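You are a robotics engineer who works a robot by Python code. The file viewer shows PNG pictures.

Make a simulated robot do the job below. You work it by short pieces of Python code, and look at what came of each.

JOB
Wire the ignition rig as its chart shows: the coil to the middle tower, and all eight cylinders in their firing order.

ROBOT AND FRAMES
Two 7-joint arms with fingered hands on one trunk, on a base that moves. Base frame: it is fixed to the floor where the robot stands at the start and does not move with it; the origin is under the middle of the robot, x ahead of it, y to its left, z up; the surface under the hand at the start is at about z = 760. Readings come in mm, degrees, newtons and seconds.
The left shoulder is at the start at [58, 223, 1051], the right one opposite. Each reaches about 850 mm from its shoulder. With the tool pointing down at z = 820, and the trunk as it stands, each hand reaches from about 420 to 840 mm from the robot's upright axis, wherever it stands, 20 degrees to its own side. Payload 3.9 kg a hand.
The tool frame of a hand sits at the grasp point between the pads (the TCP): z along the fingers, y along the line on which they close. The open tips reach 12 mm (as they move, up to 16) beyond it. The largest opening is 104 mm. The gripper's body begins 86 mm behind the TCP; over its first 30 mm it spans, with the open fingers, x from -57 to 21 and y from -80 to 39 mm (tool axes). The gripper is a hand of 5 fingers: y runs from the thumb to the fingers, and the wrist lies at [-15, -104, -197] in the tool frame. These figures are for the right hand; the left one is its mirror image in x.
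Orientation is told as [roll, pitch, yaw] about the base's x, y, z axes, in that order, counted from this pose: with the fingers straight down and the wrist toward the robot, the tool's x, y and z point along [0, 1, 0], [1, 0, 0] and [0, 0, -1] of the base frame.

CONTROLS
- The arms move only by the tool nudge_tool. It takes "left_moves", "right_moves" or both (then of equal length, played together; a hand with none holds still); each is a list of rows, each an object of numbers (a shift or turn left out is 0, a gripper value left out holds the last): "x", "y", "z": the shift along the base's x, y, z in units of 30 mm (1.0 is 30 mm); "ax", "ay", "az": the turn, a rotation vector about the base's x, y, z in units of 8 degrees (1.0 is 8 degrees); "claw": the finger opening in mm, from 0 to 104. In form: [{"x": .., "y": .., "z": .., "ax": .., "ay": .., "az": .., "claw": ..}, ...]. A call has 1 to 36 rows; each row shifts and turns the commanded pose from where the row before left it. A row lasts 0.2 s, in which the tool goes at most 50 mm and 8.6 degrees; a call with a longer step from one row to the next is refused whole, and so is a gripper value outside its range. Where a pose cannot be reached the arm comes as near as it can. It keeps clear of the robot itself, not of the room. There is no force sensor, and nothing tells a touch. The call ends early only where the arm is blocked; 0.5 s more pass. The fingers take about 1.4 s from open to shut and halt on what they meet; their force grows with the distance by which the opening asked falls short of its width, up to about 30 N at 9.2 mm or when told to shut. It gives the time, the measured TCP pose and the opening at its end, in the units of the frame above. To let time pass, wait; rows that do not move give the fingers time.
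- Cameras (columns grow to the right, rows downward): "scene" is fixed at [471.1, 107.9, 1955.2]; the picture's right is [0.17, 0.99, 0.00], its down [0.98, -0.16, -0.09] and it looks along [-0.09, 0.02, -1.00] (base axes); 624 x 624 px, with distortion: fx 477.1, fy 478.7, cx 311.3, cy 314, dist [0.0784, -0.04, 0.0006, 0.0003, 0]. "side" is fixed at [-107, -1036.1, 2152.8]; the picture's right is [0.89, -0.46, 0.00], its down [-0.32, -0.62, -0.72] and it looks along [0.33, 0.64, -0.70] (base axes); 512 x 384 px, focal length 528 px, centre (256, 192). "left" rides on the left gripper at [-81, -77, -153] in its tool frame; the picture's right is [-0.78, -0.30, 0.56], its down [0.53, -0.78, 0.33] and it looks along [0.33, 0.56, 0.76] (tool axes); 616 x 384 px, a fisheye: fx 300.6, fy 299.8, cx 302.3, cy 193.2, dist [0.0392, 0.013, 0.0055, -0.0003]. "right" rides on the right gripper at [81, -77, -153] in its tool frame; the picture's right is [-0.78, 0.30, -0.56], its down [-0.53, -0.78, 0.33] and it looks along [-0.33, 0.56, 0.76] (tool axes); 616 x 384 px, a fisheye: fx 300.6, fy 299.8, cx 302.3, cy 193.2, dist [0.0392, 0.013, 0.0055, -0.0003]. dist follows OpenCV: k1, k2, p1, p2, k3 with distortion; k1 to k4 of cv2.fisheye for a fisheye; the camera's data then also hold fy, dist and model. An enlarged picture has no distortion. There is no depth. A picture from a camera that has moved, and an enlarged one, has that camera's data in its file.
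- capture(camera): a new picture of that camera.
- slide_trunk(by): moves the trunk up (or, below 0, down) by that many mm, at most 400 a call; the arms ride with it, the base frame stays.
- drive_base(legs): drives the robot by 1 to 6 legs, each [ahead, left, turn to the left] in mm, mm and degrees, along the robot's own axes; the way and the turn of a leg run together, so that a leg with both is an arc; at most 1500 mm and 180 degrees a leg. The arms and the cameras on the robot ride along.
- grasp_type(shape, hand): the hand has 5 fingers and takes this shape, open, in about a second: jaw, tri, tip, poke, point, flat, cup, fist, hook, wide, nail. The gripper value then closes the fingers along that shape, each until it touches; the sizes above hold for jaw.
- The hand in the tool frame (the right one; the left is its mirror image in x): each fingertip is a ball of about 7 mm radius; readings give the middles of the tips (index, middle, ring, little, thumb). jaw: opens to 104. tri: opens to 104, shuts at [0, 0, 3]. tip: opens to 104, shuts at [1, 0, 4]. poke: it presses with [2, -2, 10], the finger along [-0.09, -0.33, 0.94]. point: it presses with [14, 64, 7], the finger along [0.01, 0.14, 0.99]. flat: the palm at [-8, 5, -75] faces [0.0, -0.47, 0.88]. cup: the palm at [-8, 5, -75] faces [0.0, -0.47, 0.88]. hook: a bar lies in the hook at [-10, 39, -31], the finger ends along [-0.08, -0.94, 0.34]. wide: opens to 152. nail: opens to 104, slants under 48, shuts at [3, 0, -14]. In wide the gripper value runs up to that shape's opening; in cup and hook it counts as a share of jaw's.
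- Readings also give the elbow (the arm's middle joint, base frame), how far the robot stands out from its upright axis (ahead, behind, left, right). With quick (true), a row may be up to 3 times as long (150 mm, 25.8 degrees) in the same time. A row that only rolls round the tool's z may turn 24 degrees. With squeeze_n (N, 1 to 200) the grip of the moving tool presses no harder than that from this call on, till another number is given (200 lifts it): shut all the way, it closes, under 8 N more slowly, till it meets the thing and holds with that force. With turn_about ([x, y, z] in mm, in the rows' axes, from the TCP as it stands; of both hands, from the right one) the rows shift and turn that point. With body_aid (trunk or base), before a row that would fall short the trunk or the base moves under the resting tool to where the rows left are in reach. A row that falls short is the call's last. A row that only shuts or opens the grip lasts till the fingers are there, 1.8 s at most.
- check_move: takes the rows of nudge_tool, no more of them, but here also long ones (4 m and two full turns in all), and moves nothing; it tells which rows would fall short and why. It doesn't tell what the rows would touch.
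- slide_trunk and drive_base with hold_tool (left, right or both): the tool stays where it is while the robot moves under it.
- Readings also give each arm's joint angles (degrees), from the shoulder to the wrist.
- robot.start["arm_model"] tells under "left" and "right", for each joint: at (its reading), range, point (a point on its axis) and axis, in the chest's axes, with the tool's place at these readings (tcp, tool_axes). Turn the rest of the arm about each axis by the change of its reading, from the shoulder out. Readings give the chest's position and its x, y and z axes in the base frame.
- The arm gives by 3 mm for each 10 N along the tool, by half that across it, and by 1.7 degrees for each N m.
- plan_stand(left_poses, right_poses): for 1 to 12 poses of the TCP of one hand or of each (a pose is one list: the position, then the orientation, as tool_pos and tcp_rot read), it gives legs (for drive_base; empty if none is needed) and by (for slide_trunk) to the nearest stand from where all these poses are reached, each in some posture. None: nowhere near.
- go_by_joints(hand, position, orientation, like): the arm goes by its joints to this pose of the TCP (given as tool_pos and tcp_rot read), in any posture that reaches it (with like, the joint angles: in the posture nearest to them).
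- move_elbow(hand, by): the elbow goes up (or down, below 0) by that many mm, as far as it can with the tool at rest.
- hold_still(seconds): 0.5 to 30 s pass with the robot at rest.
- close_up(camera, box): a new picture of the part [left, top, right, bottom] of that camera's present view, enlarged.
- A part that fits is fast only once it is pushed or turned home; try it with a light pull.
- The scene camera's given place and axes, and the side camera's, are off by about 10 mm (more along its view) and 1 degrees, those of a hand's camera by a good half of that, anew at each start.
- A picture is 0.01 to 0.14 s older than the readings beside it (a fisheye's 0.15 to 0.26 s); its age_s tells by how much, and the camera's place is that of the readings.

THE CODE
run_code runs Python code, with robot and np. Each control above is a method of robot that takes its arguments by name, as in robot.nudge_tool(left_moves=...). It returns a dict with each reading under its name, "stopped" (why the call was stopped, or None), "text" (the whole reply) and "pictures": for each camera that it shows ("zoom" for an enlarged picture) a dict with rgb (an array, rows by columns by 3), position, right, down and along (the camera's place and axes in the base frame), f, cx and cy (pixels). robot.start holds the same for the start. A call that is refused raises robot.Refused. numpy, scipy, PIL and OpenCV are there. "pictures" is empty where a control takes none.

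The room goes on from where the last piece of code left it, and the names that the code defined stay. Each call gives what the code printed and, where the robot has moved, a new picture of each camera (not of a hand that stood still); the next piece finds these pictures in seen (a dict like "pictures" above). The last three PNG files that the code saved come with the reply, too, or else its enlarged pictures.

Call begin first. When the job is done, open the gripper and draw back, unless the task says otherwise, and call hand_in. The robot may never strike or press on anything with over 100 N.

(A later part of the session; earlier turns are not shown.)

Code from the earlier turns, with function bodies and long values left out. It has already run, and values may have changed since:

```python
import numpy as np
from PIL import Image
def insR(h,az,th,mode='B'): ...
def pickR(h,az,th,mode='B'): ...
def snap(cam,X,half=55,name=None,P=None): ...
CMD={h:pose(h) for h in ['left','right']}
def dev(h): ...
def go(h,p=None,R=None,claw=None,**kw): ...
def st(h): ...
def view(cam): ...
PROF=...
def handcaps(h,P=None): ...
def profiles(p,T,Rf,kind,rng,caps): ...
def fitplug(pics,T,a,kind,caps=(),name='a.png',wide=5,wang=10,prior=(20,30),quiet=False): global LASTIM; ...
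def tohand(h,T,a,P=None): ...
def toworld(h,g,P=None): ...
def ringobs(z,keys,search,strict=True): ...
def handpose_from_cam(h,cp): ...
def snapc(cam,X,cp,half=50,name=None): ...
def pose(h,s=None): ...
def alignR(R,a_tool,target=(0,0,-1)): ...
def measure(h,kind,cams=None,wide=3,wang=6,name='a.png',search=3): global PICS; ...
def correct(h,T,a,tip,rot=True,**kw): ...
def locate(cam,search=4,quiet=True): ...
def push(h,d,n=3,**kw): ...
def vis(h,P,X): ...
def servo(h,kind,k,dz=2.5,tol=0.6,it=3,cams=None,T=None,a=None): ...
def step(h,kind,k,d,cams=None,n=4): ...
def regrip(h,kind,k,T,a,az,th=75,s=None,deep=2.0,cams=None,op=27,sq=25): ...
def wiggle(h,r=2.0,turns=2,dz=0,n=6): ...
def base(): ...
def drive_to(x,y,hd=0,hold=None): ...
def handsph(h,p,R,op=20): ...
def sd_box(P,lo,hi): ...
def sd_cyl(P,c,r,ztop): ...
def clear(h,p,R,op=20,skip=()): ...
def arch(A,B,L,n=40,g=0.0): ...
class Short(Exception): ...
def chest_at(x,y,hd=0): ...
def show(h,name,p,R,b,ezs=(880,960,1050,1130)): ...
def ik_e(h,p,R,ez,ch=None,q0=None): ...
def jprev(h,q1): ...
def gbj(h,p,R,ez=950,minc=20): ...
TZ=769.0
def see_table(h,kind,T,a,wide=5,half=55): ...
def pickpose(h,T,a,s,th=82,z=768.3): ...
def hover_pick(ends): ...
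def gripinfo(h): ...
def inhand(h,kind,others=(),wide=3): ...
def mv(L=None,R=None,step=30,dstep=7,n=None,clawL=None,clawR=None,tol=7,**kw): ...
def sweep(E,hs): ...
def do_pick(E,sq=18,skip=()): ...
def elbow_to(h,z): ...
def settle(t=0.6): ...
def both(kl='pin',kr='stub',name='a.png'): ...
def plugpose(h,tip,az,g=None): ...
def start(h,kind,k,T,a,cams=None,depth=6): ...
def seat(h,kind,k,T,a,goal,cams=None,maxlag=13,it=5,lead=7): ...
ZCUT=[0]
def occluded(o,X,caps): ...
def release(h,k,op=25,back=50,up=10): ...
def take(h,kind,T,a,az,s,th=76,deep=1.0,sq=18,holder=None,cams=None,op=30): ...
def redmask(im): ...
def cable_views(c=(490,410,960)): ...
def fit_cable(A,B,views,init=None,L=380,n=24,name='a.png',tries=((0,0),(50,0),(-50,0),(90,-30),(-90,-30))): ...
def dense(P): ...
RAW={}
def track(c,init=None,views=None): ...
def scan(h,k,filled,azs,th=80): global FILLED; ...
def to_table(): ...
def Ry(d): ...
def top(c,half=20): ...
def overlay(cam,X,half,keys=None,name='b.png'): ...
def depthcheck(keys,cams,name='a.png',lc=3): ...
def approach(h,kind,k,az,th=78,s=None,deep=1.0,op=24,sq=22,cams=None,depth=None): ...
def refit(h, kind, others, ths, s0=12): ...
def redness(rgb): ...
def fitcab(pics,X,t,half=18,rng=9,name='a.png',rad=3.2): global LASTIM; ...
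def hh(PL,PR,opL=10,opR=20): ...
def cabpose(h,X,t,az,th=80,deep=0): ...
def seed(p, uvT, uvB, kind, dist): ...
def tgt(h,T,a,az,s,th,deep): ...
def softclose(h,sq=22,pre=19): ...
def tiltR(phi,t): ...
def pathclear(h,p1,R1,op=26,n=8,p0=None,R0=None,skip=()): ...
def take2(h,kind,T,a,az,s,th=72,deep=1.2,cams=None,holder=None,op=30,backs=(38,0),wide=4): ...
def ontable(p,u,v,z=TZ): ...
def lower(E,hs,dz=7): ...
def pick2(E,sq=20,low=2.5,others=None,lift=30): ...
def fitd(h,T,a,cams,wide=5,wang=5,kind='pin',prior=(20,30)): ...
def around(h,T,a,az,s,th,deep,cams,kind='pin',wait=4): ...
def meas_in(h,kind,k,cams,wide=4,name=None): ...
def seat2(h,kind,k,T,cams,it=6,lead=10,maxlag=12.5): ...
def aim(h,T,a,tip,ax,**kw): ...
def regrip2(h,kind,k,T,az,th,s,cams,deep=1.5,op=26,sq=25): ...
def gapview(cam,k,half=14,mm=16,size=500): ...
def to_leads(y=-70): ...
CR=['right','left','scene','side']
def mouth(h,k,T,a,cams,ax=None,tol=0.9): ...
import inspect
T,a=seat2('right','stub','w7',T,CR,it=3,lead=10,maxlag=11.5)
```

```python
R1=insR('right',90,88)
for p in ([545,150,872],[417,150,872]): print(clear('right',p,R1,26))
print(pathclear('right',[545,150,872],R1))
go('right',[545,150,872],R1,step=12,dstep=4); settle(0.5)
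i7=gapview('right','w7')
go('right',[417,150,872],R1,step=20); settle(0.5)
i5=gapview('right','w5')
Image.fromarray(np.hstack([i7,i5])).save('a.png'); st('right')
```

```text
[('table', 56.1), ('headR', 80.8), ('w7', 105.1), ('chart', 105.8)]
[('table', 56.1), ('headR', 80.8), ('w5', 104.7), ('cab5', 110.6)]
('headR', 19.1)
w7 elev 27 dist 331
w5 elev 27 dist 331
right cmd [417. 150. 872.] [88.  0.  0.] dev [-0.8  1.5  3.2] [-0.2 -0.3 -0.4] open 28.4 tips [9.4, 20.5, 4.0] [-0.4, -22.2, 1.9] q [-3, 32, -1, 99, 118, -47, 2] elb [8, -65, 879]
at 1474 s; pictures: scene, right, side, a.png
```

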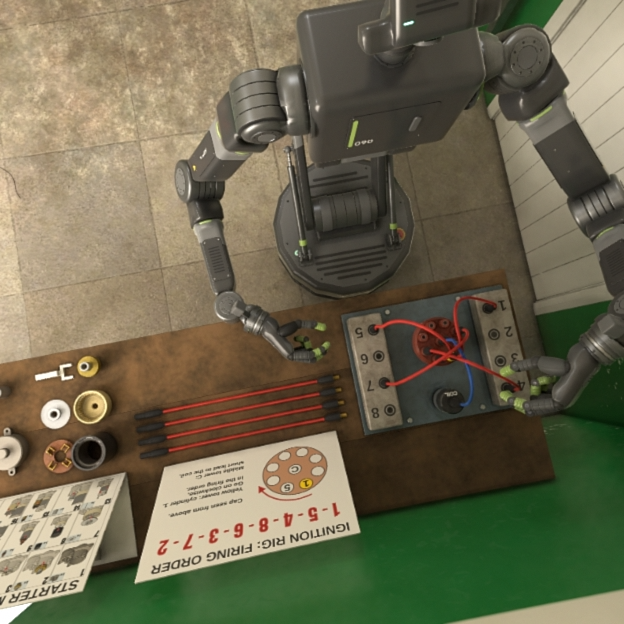

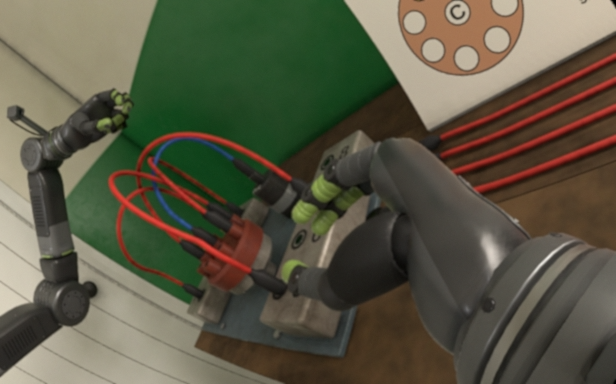

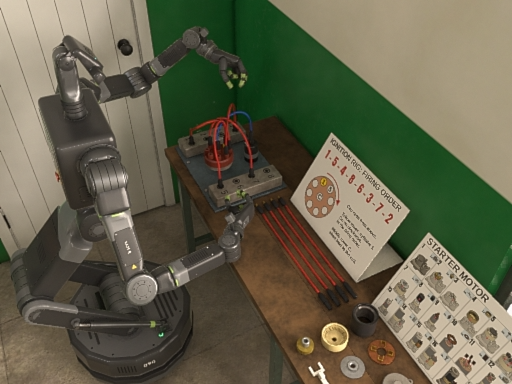

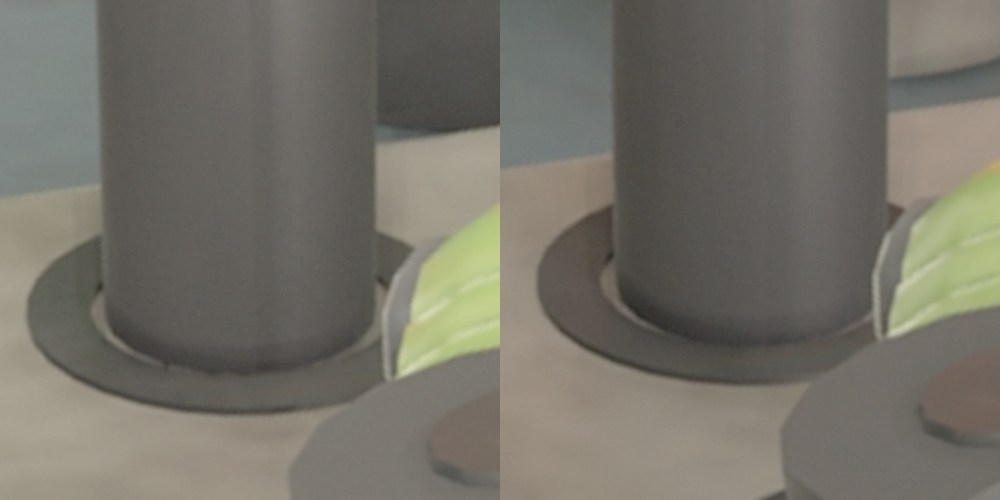

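```python
ZCUT[0]=0
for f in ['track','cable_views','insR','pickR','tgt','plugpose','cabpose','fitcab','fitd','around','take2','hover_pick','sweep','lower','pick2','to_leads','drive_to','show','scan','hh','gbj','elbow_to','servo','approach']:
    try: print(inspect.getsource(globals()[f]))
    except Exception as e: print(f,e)
print({k:{kk:vv for kk,vv in v.items()} for k,v in PROF.items()})
```

```text
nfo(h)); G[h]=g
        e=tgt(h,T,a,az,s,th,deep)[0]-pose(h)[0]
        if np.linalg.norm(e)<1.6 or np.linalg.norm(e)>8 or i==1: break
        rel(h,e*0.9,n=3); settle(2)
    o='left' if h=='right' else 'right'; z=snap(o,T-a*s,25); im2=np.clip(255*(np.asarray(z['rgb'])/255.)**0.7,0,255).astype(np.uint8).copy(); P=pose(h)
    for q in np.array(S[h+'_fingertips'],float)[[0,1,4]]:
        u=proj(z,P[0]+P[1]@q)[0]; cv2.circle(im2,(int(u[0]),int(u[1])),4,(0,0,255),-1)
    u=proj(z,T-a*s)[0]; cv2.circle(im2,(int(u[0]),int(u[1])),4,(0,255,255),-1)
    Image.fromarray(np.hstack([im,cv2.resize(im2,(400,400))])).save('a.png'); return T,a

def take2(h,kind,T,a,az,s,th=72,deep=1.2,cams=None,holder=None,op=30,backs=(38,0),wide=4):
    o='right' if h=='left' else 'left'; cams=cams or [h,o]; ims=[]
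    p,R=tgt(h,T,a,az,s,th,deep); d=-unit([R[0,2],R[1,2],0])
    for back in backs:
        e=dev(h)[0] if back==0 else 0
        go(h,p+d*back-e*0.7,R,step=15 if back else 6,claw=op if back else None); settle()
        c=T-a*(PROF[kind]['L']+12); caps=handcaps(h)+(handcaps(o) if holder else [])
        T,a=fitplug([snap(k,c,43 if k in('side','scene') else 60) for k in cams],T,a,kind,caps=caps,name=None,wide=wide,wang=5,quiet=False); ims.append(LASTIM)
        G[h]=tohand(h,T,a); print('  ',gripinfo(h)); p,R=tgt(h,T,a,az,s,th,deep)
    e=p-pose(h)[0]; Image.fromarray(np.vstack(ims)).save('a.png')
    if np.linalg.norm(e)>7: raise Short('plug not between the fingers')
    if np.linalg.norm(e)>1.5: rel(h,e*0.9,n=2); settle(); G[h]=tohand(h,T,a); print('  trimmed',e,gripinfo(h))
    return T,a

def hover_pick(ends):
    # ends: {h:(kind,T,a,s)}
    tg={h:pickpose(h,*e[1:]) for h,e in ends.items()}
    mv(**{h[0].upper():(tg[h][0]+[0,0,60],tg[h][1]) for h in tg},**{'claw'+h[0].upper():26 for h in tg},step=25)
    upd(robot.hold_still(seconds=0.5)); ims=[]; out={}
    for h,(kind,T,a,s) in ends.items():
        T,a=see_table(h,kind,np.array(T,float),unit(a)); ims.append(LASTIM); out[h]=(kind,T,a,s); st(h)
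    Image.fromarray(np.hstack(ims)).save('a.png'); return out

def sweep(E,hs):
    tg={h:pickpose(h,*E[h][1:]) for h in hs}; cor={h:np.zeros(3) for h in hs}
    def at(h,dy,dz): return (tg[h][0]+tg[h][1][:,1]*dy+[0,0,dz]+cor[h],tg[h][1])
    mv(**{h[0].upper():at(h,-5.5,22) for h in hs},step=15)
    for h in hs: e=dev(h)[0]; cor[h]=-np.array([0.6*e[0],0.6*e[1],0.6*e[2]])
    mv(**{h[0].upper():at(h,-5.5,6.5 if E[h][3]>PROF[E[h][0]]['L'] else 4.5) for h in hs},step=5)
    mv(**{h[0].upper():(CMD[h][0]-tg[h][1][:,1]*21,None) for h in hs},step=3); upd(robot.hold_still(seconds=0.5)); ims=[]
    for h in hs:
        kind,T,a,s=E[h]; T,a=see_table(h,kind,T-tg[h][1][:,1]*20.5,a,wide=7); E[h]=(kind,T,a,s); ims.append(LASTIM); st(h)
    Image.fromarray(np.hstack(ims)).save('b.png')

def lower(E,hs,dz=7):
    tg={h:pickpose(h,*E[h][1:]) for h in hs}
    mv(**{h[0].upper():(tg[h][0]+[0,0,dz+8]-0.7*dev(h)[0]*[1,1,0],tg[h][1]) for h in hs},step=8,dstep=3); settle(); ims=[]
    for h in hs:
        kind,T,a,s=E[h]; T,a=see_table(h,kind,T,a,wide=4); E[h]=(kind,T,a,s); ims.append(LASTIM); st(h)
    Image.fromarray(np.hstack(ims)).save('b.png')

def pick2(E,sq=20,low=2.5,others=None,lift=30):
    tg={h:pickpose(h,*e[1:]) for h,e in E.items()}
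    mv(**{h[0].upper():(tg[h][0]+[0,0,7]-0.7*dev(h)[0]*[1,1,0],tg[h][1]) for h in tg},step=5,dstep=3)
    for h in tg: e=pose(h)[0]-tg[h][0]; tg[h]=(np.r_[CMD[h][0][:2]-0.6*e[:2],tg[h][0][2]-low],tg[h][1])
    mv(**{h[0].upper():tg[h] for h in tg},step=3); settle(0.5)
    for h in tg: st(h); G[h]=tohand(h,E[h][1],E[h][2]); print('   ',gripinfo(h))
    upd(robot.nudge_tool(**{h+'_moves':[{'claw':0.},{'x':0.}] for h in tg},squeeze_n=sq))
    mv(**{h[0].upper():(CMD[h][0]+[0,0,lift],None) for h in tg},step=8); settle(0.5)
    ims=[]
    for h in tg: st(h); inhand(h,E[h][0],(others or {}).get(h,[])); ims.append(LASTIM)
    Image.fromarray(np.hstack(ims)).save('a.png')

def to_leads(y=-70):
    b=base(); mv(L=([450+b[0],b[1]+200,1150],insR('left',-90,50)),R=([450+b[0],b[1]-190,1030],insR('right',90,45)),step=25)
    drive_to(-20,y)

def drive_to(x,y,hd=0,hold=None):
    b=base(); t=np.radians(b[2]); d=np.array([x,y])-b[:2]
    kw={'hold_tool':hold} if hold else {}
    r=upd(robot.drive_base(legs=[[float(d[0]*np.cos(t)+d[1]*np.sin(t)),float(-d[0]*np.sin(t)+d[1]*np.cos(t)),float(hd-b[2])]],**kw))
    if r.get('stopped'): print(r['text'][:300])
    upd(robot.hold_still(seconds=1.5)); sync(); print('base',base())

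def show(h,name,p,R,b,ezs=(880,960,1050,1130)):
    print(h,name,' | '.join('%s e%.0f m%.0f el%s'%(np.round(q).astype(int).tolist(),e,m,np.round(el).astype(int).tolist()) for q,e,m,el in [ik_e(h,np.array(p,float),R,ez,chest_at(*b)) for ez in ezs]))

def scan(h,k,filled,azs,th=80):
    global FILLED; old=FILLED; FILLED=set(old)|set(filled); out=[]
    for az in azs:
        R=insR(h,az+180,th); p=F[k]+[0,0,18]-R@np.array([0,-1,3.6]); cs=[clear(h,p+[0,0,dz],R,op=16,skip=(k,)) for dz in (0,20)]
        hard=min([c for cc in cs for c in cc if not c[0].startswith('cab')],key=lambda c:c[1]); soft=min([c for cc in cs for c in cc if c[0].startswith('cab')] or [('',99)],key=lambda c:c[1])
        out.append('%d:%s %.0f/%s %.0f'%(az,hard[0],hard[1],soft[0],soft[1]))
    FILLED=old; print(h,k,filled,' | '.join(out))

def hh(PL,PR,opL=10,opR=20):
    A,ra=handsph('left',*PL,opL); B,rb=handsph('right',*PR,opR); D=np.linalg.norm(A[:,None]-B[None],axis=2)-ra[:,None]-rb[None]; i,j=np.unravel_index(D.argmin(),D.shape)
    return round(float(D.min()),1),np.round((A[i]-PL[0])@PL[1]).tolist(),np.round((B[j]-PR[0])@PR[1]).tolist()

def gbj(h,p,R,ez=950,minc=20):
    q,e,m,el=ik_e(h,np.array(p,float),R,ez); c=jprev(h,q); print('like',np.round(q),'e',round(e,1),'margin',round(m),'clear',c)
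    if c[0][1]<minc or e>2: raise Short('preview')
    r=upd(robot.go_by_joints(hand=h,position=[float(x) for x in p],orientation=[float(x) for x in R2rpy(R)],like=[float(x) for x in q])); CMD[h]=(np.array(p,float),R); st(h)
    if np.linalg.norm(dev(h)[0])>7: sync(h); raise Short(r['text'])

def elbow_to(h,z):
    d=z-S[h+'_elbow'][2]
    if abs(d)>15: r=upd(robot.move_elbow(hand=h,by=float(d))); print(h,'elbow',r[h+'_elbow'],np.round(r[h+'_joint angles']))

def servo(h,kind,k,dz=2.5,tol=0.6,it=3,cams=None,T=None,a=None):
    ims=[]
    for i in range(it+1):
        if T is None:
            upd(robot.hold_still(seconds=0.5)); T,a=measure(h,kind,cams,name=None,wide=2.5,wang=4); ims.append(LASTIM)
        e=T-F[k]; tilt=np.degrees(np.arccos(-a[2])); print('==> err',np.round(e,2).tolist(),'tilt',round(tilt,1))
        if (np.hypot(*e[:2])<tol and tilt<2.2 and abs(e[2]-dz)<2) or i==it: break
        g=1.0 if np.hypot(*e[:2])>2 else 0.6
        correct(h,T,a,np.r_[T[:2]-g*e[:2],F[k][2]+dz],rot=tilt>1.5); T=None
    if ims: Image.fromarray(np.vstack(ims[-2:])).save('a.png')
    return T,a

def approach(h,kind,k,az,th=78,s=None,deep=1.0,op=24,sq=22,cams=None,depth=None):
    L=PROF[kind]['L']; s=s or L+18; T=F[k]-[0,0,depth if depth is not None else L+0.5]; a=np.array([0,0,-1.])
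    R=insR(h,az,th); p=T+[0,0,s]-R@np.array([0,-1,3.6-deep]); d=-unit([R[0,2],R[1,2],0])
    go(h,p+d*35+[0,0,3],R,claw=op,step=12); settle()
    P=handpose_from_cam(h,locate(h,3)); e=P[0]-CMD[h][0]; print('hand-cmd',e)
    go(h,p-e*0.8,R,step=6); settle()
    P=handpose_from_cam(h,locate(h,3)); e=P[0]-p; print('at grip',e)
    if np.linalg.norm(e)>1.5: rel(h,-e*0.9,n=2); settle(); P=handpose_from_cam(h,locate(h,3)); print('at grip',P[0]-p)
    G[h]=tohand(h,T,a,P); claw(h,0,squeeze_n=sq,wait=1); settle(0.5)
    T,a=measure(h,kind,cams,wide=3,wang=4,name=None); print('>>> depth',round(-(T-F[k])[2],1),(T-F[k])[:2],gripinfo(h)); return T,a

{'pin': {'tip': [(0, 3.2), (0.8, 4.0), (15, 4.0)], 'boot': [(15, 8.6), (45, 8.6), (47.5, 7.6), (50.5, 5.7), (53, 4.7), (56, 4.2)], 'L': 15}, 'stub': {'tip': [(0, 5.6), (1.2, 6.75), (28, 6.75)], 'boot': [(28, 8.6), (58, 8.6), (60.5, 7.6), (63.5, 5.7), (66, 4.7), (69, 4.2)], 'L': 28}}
at 1474 s; pictures: none, as the robot has not moved
```

```python
V=cable_views()
track(7,views=V); print(np.round(RAW[7][::2]).tolist())
```

```text
[[459, 452, 910], [467, 445, 956], [479, 424, 996], [497, 387, 1020], [516, 345, 1017], [532, 310, 990], [539, 281, 952], [540, 268, 907], [548, 274, 856]] 259
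[[459.0, 452.0, 910.0], [464.0, 448.0, 941.0], [470.0, 439.0, 970.0], [479.0, 424.0, 996.0], [491.0, 401.0, 1015.0], [504.0, 373.0, 1022.0], [516.0, 345.0, 1017.0], [527.0, 320.0, 1001.0], [535.0, 300.0, 978.0], [539.0, 281.0, 952.0], [539.0, 269.0, 923.0], [543.0, 270.0, 890.0], [548.0, 274.0, 856.0]]
at 1474 s; pictures: a.png
```

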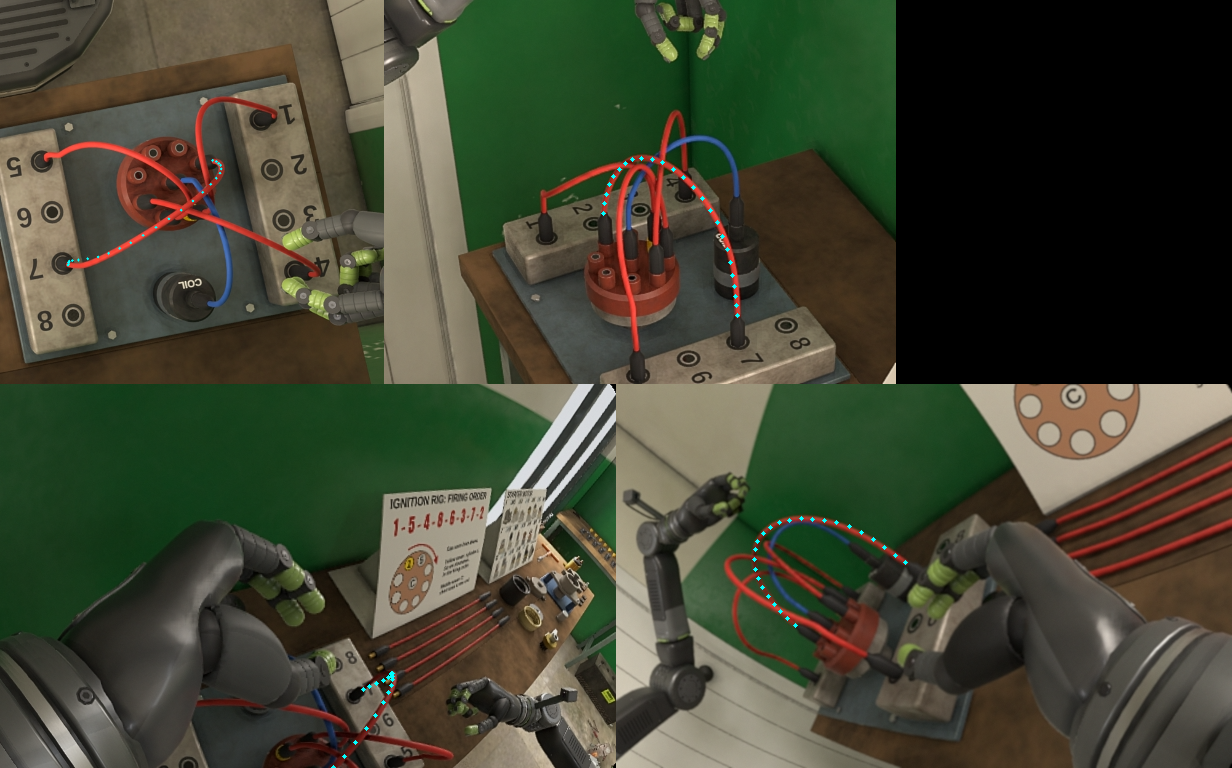

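```python
for b in [(-60,-400,0),(-20,-200,-25),(-20,-130,-35),(-20,-60,-45),(-20,-200,-35),(-20,0,-45)]:
    print(b)
    p,R=pickpose('left',np.array([494,-331,769.]),np.array([0,-1.,0]),40)
    show('left','rev',p,R,b,(1000,1060,1130))
print('ref'); show('left','rev',[440,-280,772],pickR('left',-60,82),(-60,-400,0),(1000,1060,1130))
im=snap('scene',[540,-80,770],300); Image.fromarray(np.asarray(im['rgb'])).save('a.png')
```

```text
(-60, -400, 0)
left rev [72, -7, -13, 9, 22, -109, -172] e23 m0 el[277, -227, 1061] | [76, -5, -79, 7, 90, -104, -170] e23 m2 el[278, -228, 1067] | [74, -7, -28, 6, 38, -107, -172] e23 m0 el[279, -230, 1071]
(-20, -200, -25)
left rev [61, 14, -51, 45, 80, -107, -132] e0 m8 el[379, -71, 1000] | [75, 19, -91, 45, 115, -92, -135] e0 m23 el[407, -61, 1060] | [90, 12, -139, 45, 159, -80, -148] e0 m5 el[413, -100, 1130]
(-20, -130, -35)
left rev [60, 19, -50, 46, 84, -103, -127] e0 m12 el[404, -47, 1000] | [74, 24, -90, 46, 117, -89, -129] e0 m26 el[432, -41, 1060] | [90, 17, -137, 46, 160, -77, -143] e0 m4 el[435, -79, 1130]
(-20, -60, -45)
left rev [59, 22, -45, 45, 83, -101, -124] e0 m14 el[420, -35, 1000] | [73, 27, -88, 45, 118, -86, -126] e0 m29 el[449, -30, 1060] | [90, 21, -138, 45, 164, -75, -141] e0 m0 el[448, -69, 1130]
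(-20, -200, -35)
left rev [57, 33, -56, 62, 93, -101, -124] e0 m14 el[416, -38, 1000] | [71, 37, -87, 62, 115, -87, -128] e0 m28 el[442, -35, 1060] | [89, 33, -124, 62, 143, -75, -138] e0 m21 el[454, -65, 1130]
(-20, 0, -45)
left rev [68, 2, 0, 15, 31, -102, -139] e4 m13 el[379, -72, 1040] | [75, 5, -83, 7, 114, -94, -139] e3 m5 el[384, -77, 1061] | [75, 2, 1, 2, 30, -97, -142] e3 m0 el[387, -80, 1075]
ref
left rev [61, 16, -56, 49, 86, -102, -125] e0 m13 el[244, -105, 1000] | [75, 20, -91, 49, 117, -88, -128] e0 m27 el[266, -86, 1060] | [90, 14, -134, 49, 156, -76, -141] e0 m8 el[288, -116, 1130]
at 1474 s; pictures: a.png
```

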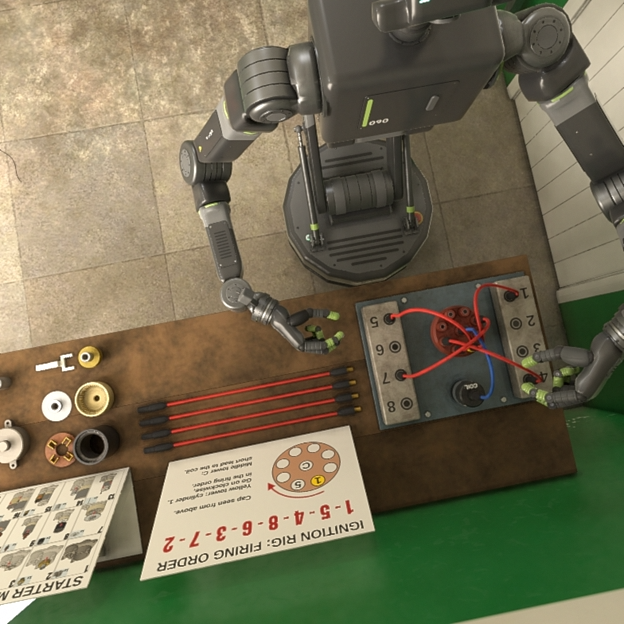

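```python
print(pathclear('left',[440,533,1150],insR('left',-90,50)),pathclear('right',[440,143,1030],insR('right',90,45)))
to_leads(y=-200)
elbow_to('left',1100)
go('left',[470,20,980],pickR('left',90,82),step=25); st('left')
elbow_to('left',1110)
for az,p in ((45,[470,0,970]),(0,[475,-20,960]),(-35,[480,-35,960]),(-62,[480,-40,950])):
    go('left',p,pickR('left',az,82),step=25); st('left')
Image.fromarray(np.asarray(view('left')['rgb'])).save('a.png')
```

```text
('cab4', 82.0) ('table', 56.1)
left cmd [ 439.9  533.  1150. ] [-50.   0.   0.] dev [-5.3  1.3 -1.7] [-0.  -0.   0.2] open 24.3 tips [-7.7, 18.7, 4.2] [-0.2, -20.6, 2.8] q [49, 57, -10, 118, 88, -77, 62] elb [168, 826, 1049]
right cmd [ 439.9  143.  1030. ] [45.  0. -0.] dev [-5.4  2.   4.9] [-0.4 -0.5 -0.1] open 28.4 tips [9.4, 20.5, 4.0] [-0.4, -22.2, 1.9] q [36, 62, -20, 124, 77, -60, 59] elb [119, -179, 1034]
["left joints allow a turn about the tool's z of: [200.0, -150.0]", "right joints allow a turn about the tool's z of: [130.0, -210.0]"]
Traceback (most recent call last):
  File "code199", line 2, in <module>
    to_leads(y=-200)
    ~~~~~~~~^^^^^^^^
  File "code173", line 3, in to_leads
    b=base(); mv(L=([450+b[0],b[1]+200,1150],insR('left',-90,50)),R=([450+b[0],b[1]-190,1030],insR('right',90,45)),step=25)
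              ~~^^^^^^^^^^^^^^^^^^^^^^^^^^^^^^^^^^^^^^^^^^^^^^^^^^^^^^^^^^^^^^^^^^^^^^^^^^^^^^^^^^^^^^^^^^^^^^^^^^^^^^^^^^^
  File "code62", line 22, in mv
    print([l for l in r['text'].split('\n') if not l.startswith(('left_','right_','chest','time','trunk','robot x','stands'))]); raise Short(str(bad))
                                                                                                                                 ^^^^^^^^^^^^^^^^^^^^^
Short: [('right', array([-5.4,  2. ,  4.9]), array([-0.4, -0.5, -0.1]))]
at 1476 s; pictures: scene, right, left, side
```

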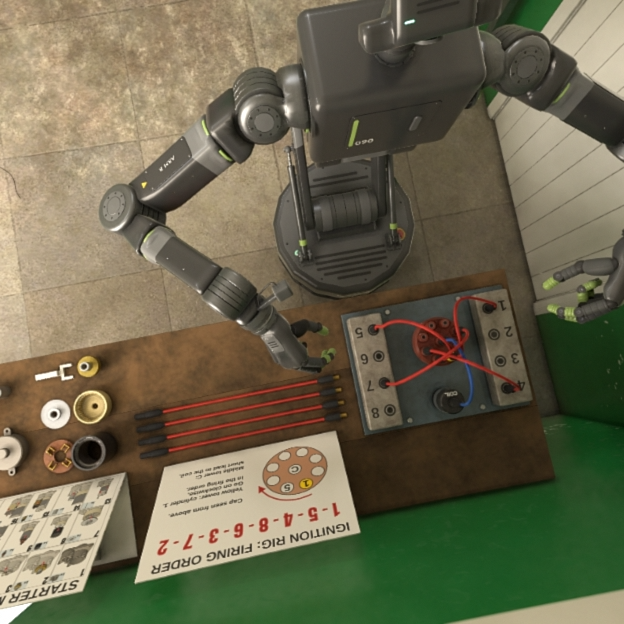

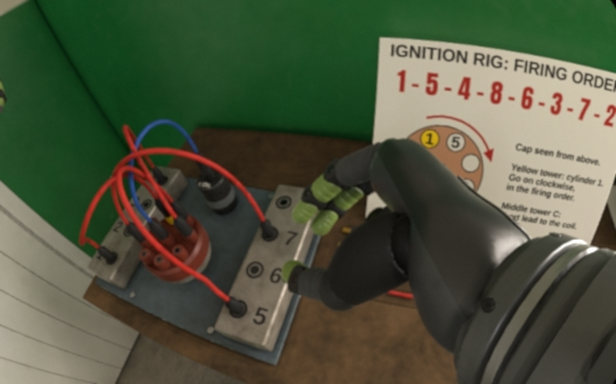

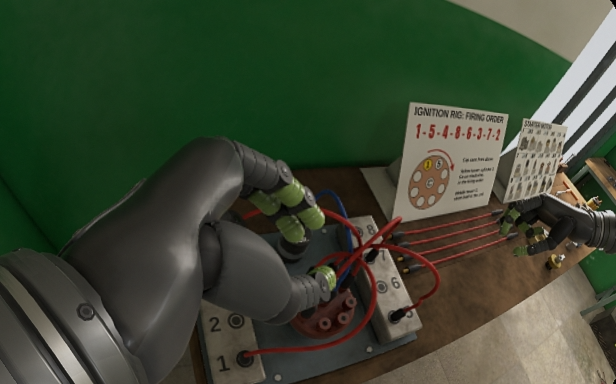

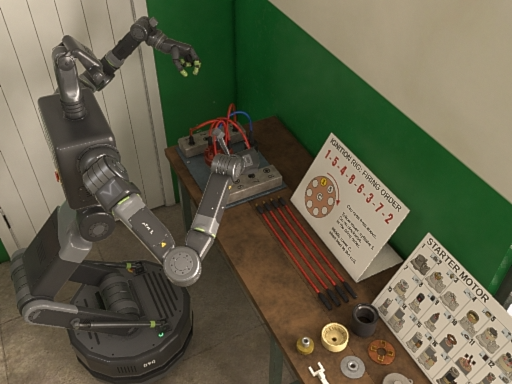

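```python
drive_to(-20,-200)
elbow_to('left',1100)
go('left',[470,20,980],pickR('left',90,82),step=25,tol=10); st('left')
elbow_to('left',1110)
for az,p in ((45,[470,0,970]),(0,[475,-20,960]),(-35,[480,-35,960]),(-62,[480,-40,950])):
    go('left',p,pickR('left',az,82),step=25,tol=10); st('left')
Image.fromarray(np.asarray(view('left')['rgb'])).save('a.png')
```

```text
base [ -11.4 -203.9    1.5]
left elbow [113.6, 327.1, 1102.2] [ 58.  69. -26. 118.  96. -64.  62.]
left cmd [470.  20. 980.] [ 8.  0. -0.] dev [-1.4 -1.6 -0.5] [ 0.4 -0.  -0.1] open 24.3 tips [-7.5, 19.4, 4.3] [-0.2, -20.6, 2.8] q [71, 47, -59, 119, 47, -97, 53] elb [227, 254, 1078]
left elbow [219.3, 267.4, 1111.5] [ 79.  49. -70. 119.  50. -92.  58.]
left cmd [470.   0. 970.] [  8.   0. -45.] dev [-1.7 -0.4  1.9] [ 0.2 -0.1 -0.3] open 24.3 tips [-7.8, 19.6, 4.9] [-0.2, -20.6, 2.8] q [77, 56, -68, 113, 73, -66, 6] elb [190, 287, 1113]
left cmd [475. -20. 960.] [  8.   0. -90.] dev [ 0.1 -0.8  1. ] [-0.   0.  -0.3] open 24.3 tips [-7.8, 19.6, 4.9] [-0.2, -20.6, 2.8] q [76, 49, -66, 94, 104, -73, -54] elb [225, 261, 1096]
left cmd [480. -35. 960.] [   8.    0. -125.] dev [0.6 0.1 2.2] [-0.2  0.2 -0.1] open 24.3 tips [-7.8, 19.6, 4.9] [-0.2, -20.6, 2.8] q [78, 36, -65, 76, 112, -95, -88] elb [272, 207, 1099]
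left cmd [480. -40. 950.] [   8.    0. -152.] dev [-0.7 -1.3  0.3] [ 0.  -0.1 -0.3] open 24.3 tips [-7.9, 18.5, 4.7] [-0.2, -20.6, 2.8] q [82, 27, -71, 64, 112, -108, -114] elb [300, 159, 1109]
at 1492 s; pictures: scene, right, left, side, a.png
```

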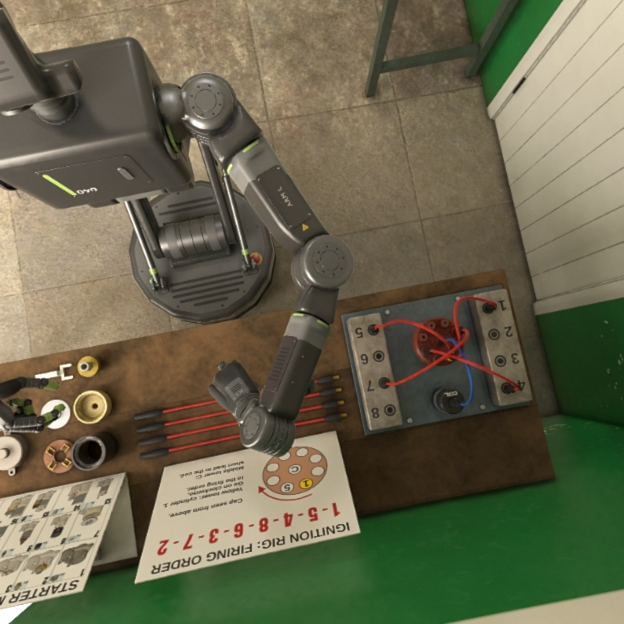

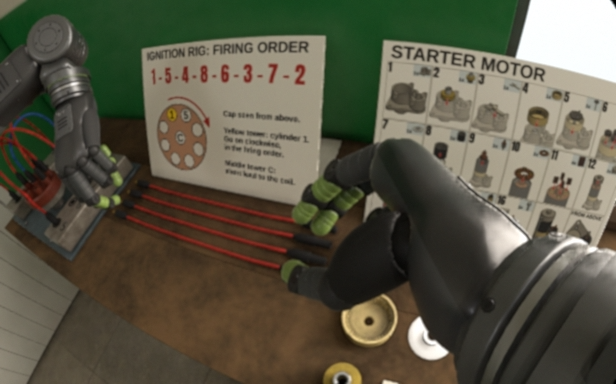

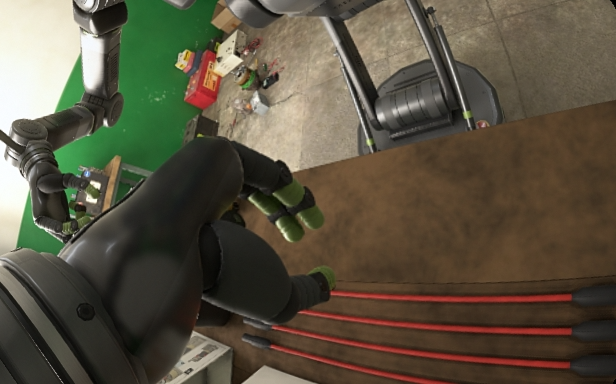

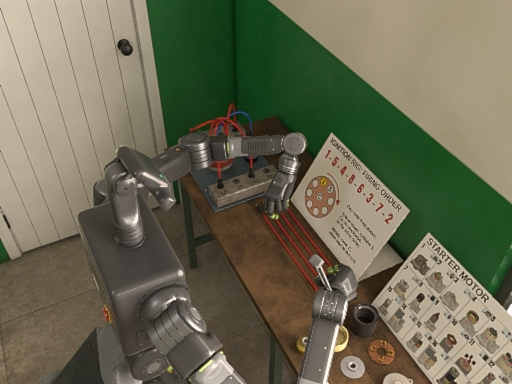

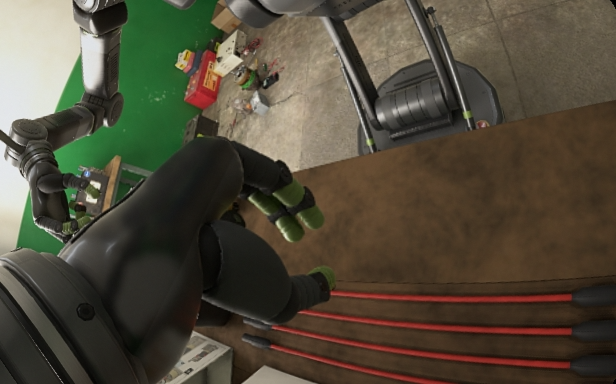

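```python
drive_to(-14,-190,-30)
st('left'); st('right')
T=np.array([515,-331,TZ]); a=np.array([0,-1.,0])
p,R=pickpose('left',T,a,39.5); print(clear('left',p,R,26), pathclear('left',p+[0,0,60],R))
show('left','rev',p,R,tuple(base()),(1000,1060,1100))
E=hover_pick({'left':('stub',T,a,39.5)})
```

```text
base [  -9.1 -186.9  -29.2]
left cmd [ 493.1 -304.1  949.9] [  8.    0.  176.7] dev [-0. -0. -0.] [-0. -0. -0.] open 24.3 tips [-8.1, 18.3, 3.3] [-0.2, -20.6, 2.8] q [82, 27, -71, 63, 112, -108, -114] elb [446, -35, 1112]
right cmd [ 288.7 -567.1 1033.8] [ 44.8  -0.3 -29.2] dev [-0. -0. -0.] [-0. -0. -0.] open 28.4 tips [9.4, 20.5, 4.0] [-0.4, -22.2, 1.9] q [36, 62, -20, 124, 78, -60, 59] elb [-150, -692, 1037]
[('table', -1.2), ('chart', 94.6), ('wall', 196.5), ('headR', 402.5)] ('table', 58.8)
left rev [60, 17, -48, 44, 79, -107, -132] e0 m8 el[401, -70, 1000] | [74, 22, -89, 44, 116, -92, -134] e0 m23 el[429, -60, 1060] | [83, 20, -116, 44, 139, -84, -140] e0 m25 el[437, -74, 1100]
left plug [ 515.3 -330.2  768.1] [-0.02, -0.998, -0.063] -> on table [ 515.6 -329.6  769. ] [0.003, -1.0, 0.0]
left cmd [ 514.5 -291.   831.9] [  8.   0. 180.] dev [0.8 0.4 1.6] [ 0.3 -0.1  0. ] open 25.6 tips [-9.2, 19.7, 4.4] [-0.8, -21.5, 3.2] q [74, 26, -74, 53, 106, -100, -125] elb [436, -38, 1064]
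at 1497 s; pictures: scene, right, left, side, a.png
```

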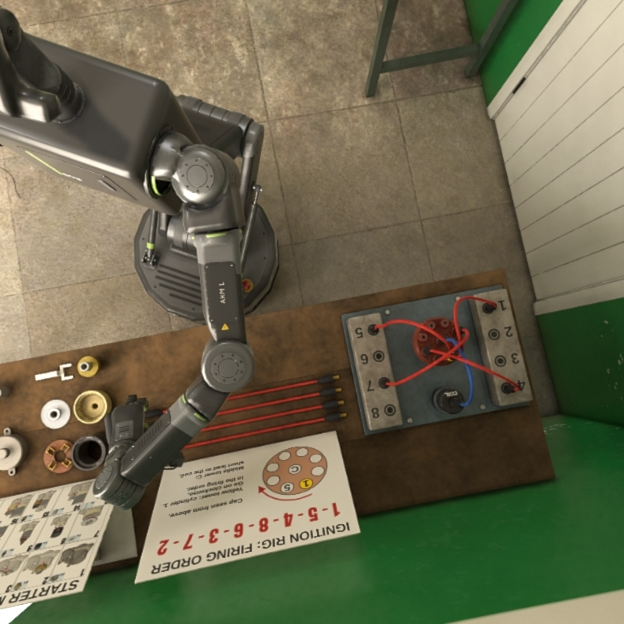

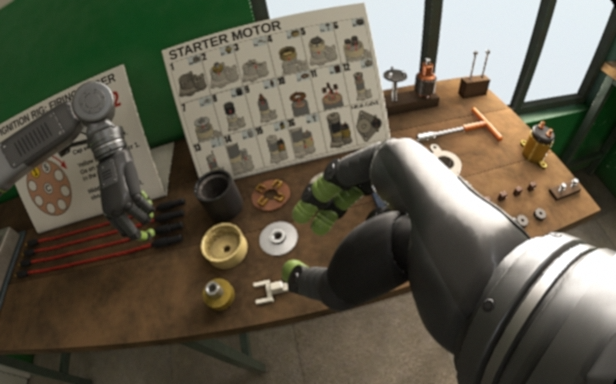

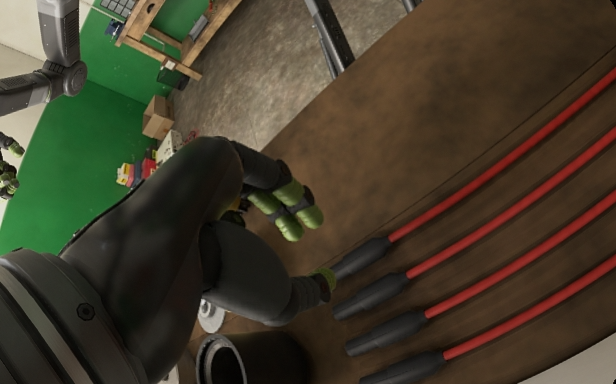

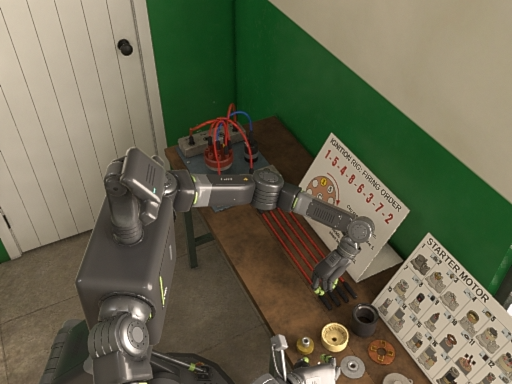

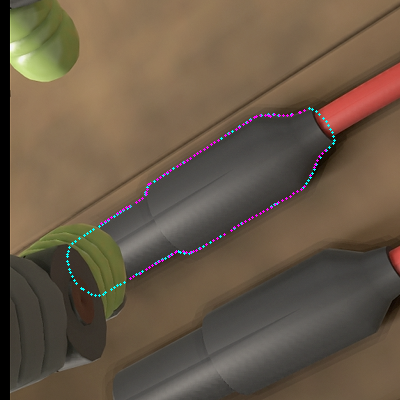

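```python
def sweepT(E,h='left',s=56,d=22):
    kind,T,a,s0=E[h]; p,R=pickpose(h,T,a,s); y=R[:,1]
    go(h,p+y*6+[0,0,22],R,step=12); cor=-0.6*dev(h)[0]
    go(h,p+y*6+[0,0,6]+cor,R,step=4); st(h)
    go(h,CMD[h][0]+y*d,step=3); settle(0.5)
    p,R=pickpose(h,T+y*(d-2),a,s0); go(h,p+[0,0,22]+cor,R,step=5); settle(0.5)
    T,a=see_table(h,kind,T+y*(d-3),a,wide=8); E[h]=(kind,T,a,s0); Image.fromarray(LASTIM).save('b.png')
sweepT(E)
```

```text
left cmd [ 508.2 -273.8  777.5] [   8.     0.  -179.8] dev [ 0.7  2.5 -1. ] [ 0.2 -0.1 -0.3] open 26.0 tips [-9.2, 19.7, 4.4] [-0.8, -21.5, 3.2] q [68, 27, -74, 53, 104, -96, -129] elb [424, -28, 1037]
left plug [ 491.9 -330.9  771.5] [-0.076, -0.997, -0.005] -> on table [ 490.8 -333.   769. ] [-0.074, -0.997, 0.0]
at 1505 s; pictures: scene, left, side, b.png
```

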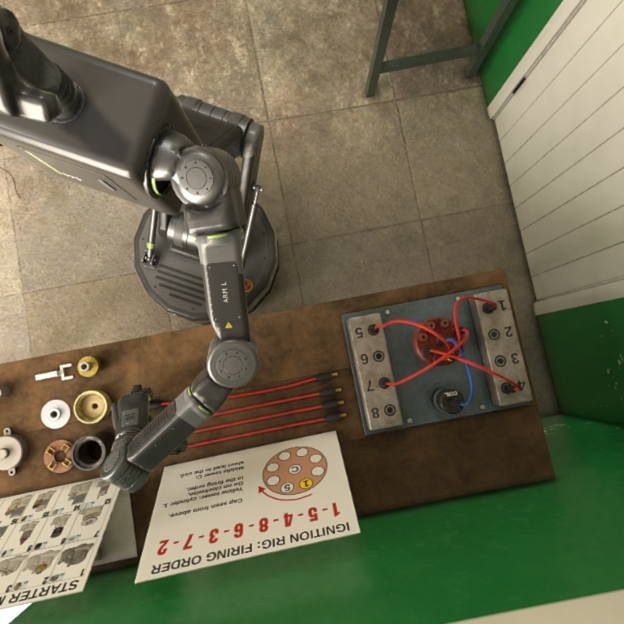

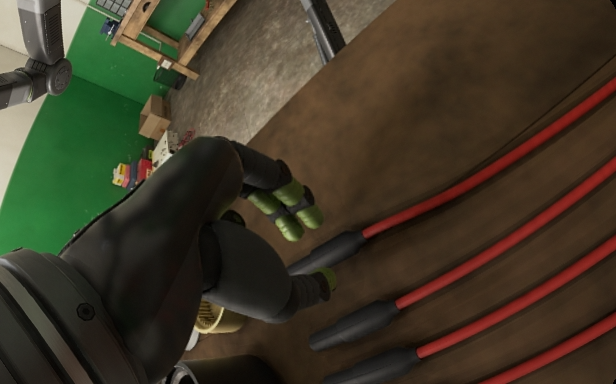

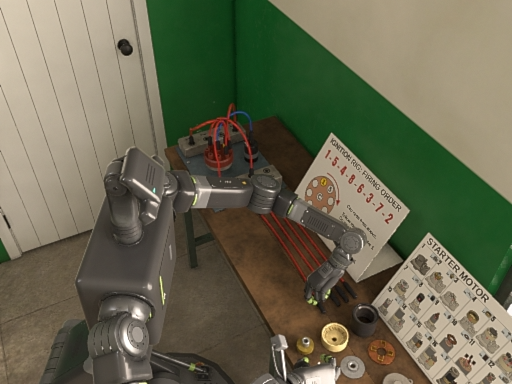

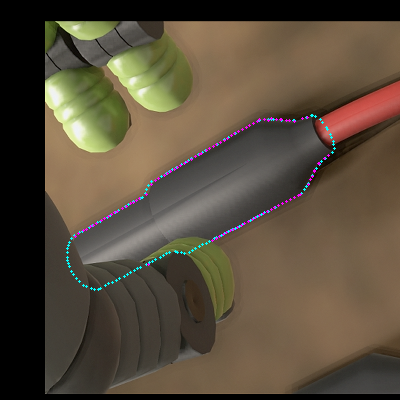

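```python
E['left']=('stub',E['left'][1]+[0.3,0.8,0],E['left'][2],42)
pick2(E,sq=22,others={'left':['right']})
```

```text
left cmd [ 491.4 -290.9  769.4] [  8.    0.  175.8] dev [2.3 1.3 3. ] [ 0.1  0.2 -0.2] open 26.7 tips [-8.5, 18.8, 4.4] [0.0, -21.1, 2.6] q [68, 23, -76, 52, 103, -97, -131] elb [422, -48, 1036]
    s=42.2 out=-0.2 side=0.4 theta=82
left cmd [ 491.4 -290.9  799.4] [  8.    0.  175.8] dev [0.9 1.5 0. ] [ 0.1 -0.   0. ] open 8.1 tips [-9.2, 12.0, 4.9] [-0.9, -13.4, 3.5] q [69, 26, -74, 57, 104, -99, -127] elb [428, -35, 1043]
  in hand left [39.2 -0.9 12. ] [0.989, 0.019, 0.145] s=40.0 out=2.6 side=-0.7 theta=82
at 1510 s; pictures: scene, left, side, a.png
```

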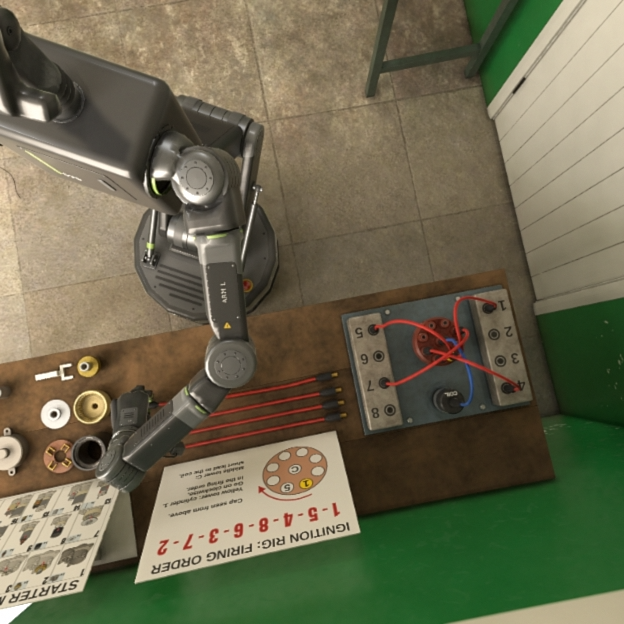

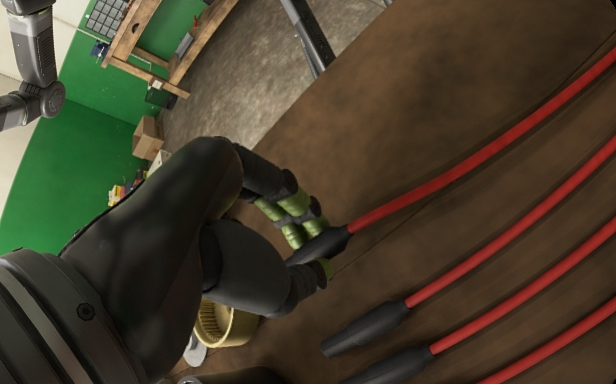

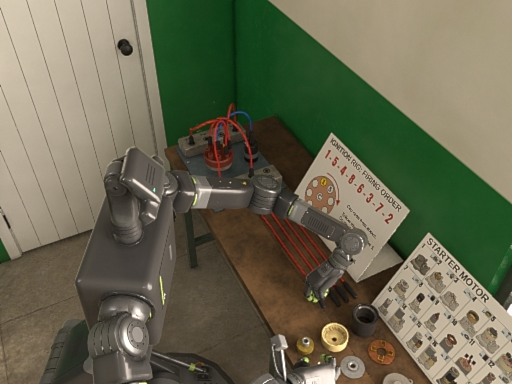

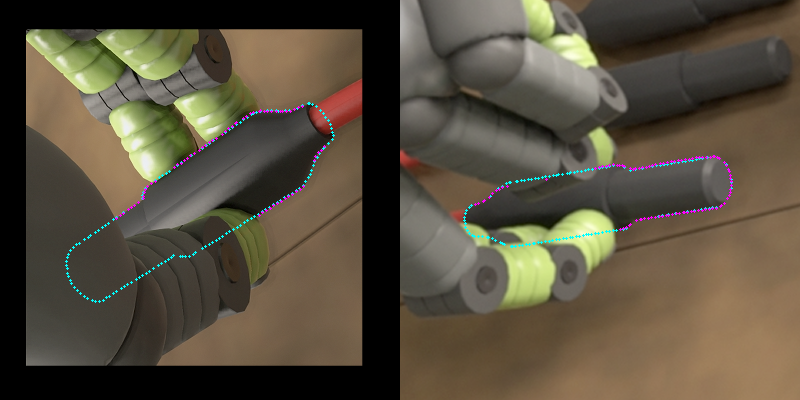

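```python
inhand('left','stub')
go('left',[455,-270,870],pickR('left',-88,82),step=12,dstep=4,tol=10)
go('left',[445,-245,925],pickR('left',-50,86),step=12,dstep=5,tol=10)
go('left',[445,-215,970],pickR('left',0,95),step=12,dstep=5,tol=10); st('left'); settle(0.5)
inhand('left','stub'); Image.fromarray(LASTIM).save('a.png')
```

```text
in hand left [37.3 -0.3 13.4] [0.971, 0.059, 0.231] s=38.6 out=0.9 side=-1.6 theta=77
left cmd [ 445. -215.  970.] [ -5.  -0. -90.] dev [2.2 1.1 1.7] [ 0.1 -0.1 -0.2] open 9.4 tips [-7.8, 11.8, 3.7] [1.3, -13.8, 2.5] q [74, 66, -66, 115, 99, -64, -13] elb [392, 180, 1121]
  in hand left [38.2 -1.2 17.4] [0.949, 0.047, 0.312] s=40.6 out=1.1 side=-2.1 theta=72
at 1518 s; pictures: scene, left, side, a.png
```

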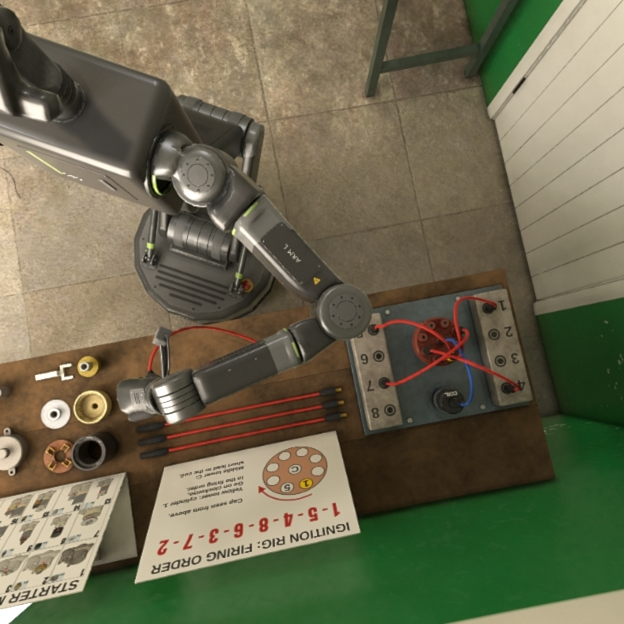

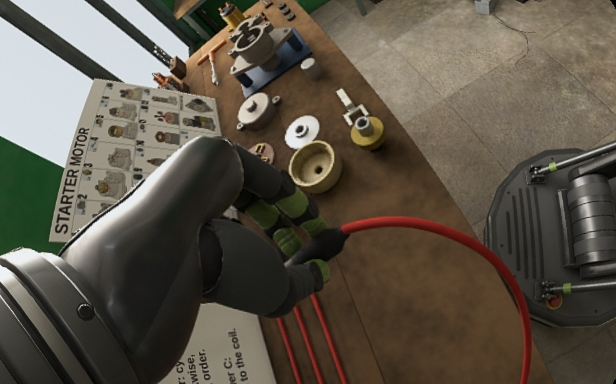

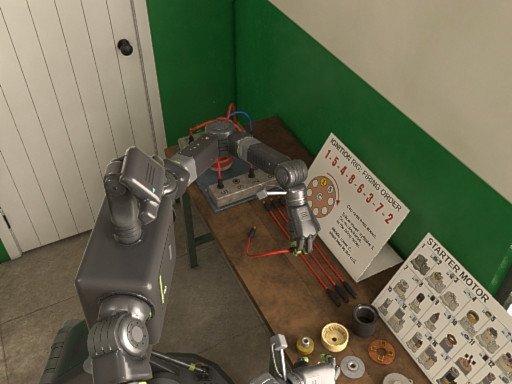

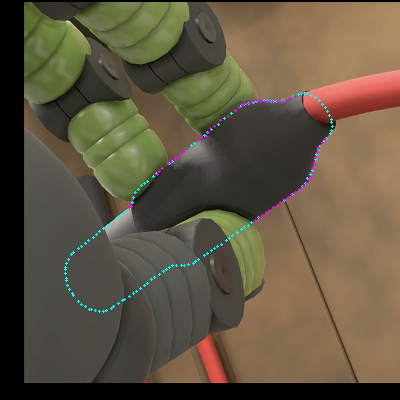

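```python
go('left',[465,-170,1030],pickR('left',45,105),step=12,dstep=5,tol=10); st('left')
drive_to(-20,-260,0,hold='left'); st('left'); st('right')
go('left',[460,-120,1080],pickR('left',88,115),step=12,dstep=5,tol=10); st('left'); settle(0.5)
inhand('left','stub'); Image.fromarray(LASTIM).save('a.png')
```

```text
left cmd [ 465. -170. 1030.] [-15.   0. -45.] dev [ 1.  -0.2 -0.6] [0.1 0.  0.2] open 7.8 tips [-9.1, 10.4, 3.8] [0.6, -13.2, 2.9] q [78, 79, -61, 126, 87, -64, 38] elb [352, 231, 1149]
base [  -0.2 -257.9    0.2]
left cmd [ 466.8 -161.6 1030.4] [-15.   -0.1 -44.3] dev [-0. -0. -0.] [-0. -0. -0.] open 7.5 tips [-9.9, 12.0, 5.4] [0.0, -14.1, 2.5] q [84, 46, -67, 105, 92, -68, 18] elb [264, 190, 1128]
right cmd [ 445.7 -439.2 1034.2] [44.8 -0.4  0.6] dev [-0. -0. -0.] [-0. -0. -0.] open 28.4 tips [9.4, 20.5, 4.0] [-0.4, -22.2, 1.9] q [37, 62, -20, 124, 78, -60, 59] elb [132, -767, 1031]
left cmd [ 460. -120. 1080.] [-25.   0.  -2.] dev [-2.5 -0.  -0.6] [-0.  -0.2  0.1] open 7.5 tips [-9.9, 12.0, 5.4] [0.0, -14.1, 2.5] q [88, 56, -65, 121, 75, -73, 71] elb [218, 228, 1148]
  in hand left [34.2 -0.6 21.7] [0.917, 0.06, 0.395] s=38.6 out=3.2 side=-1.9 theta=67
at 1530 s; pictures: scene, right, left, side, a.png
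```

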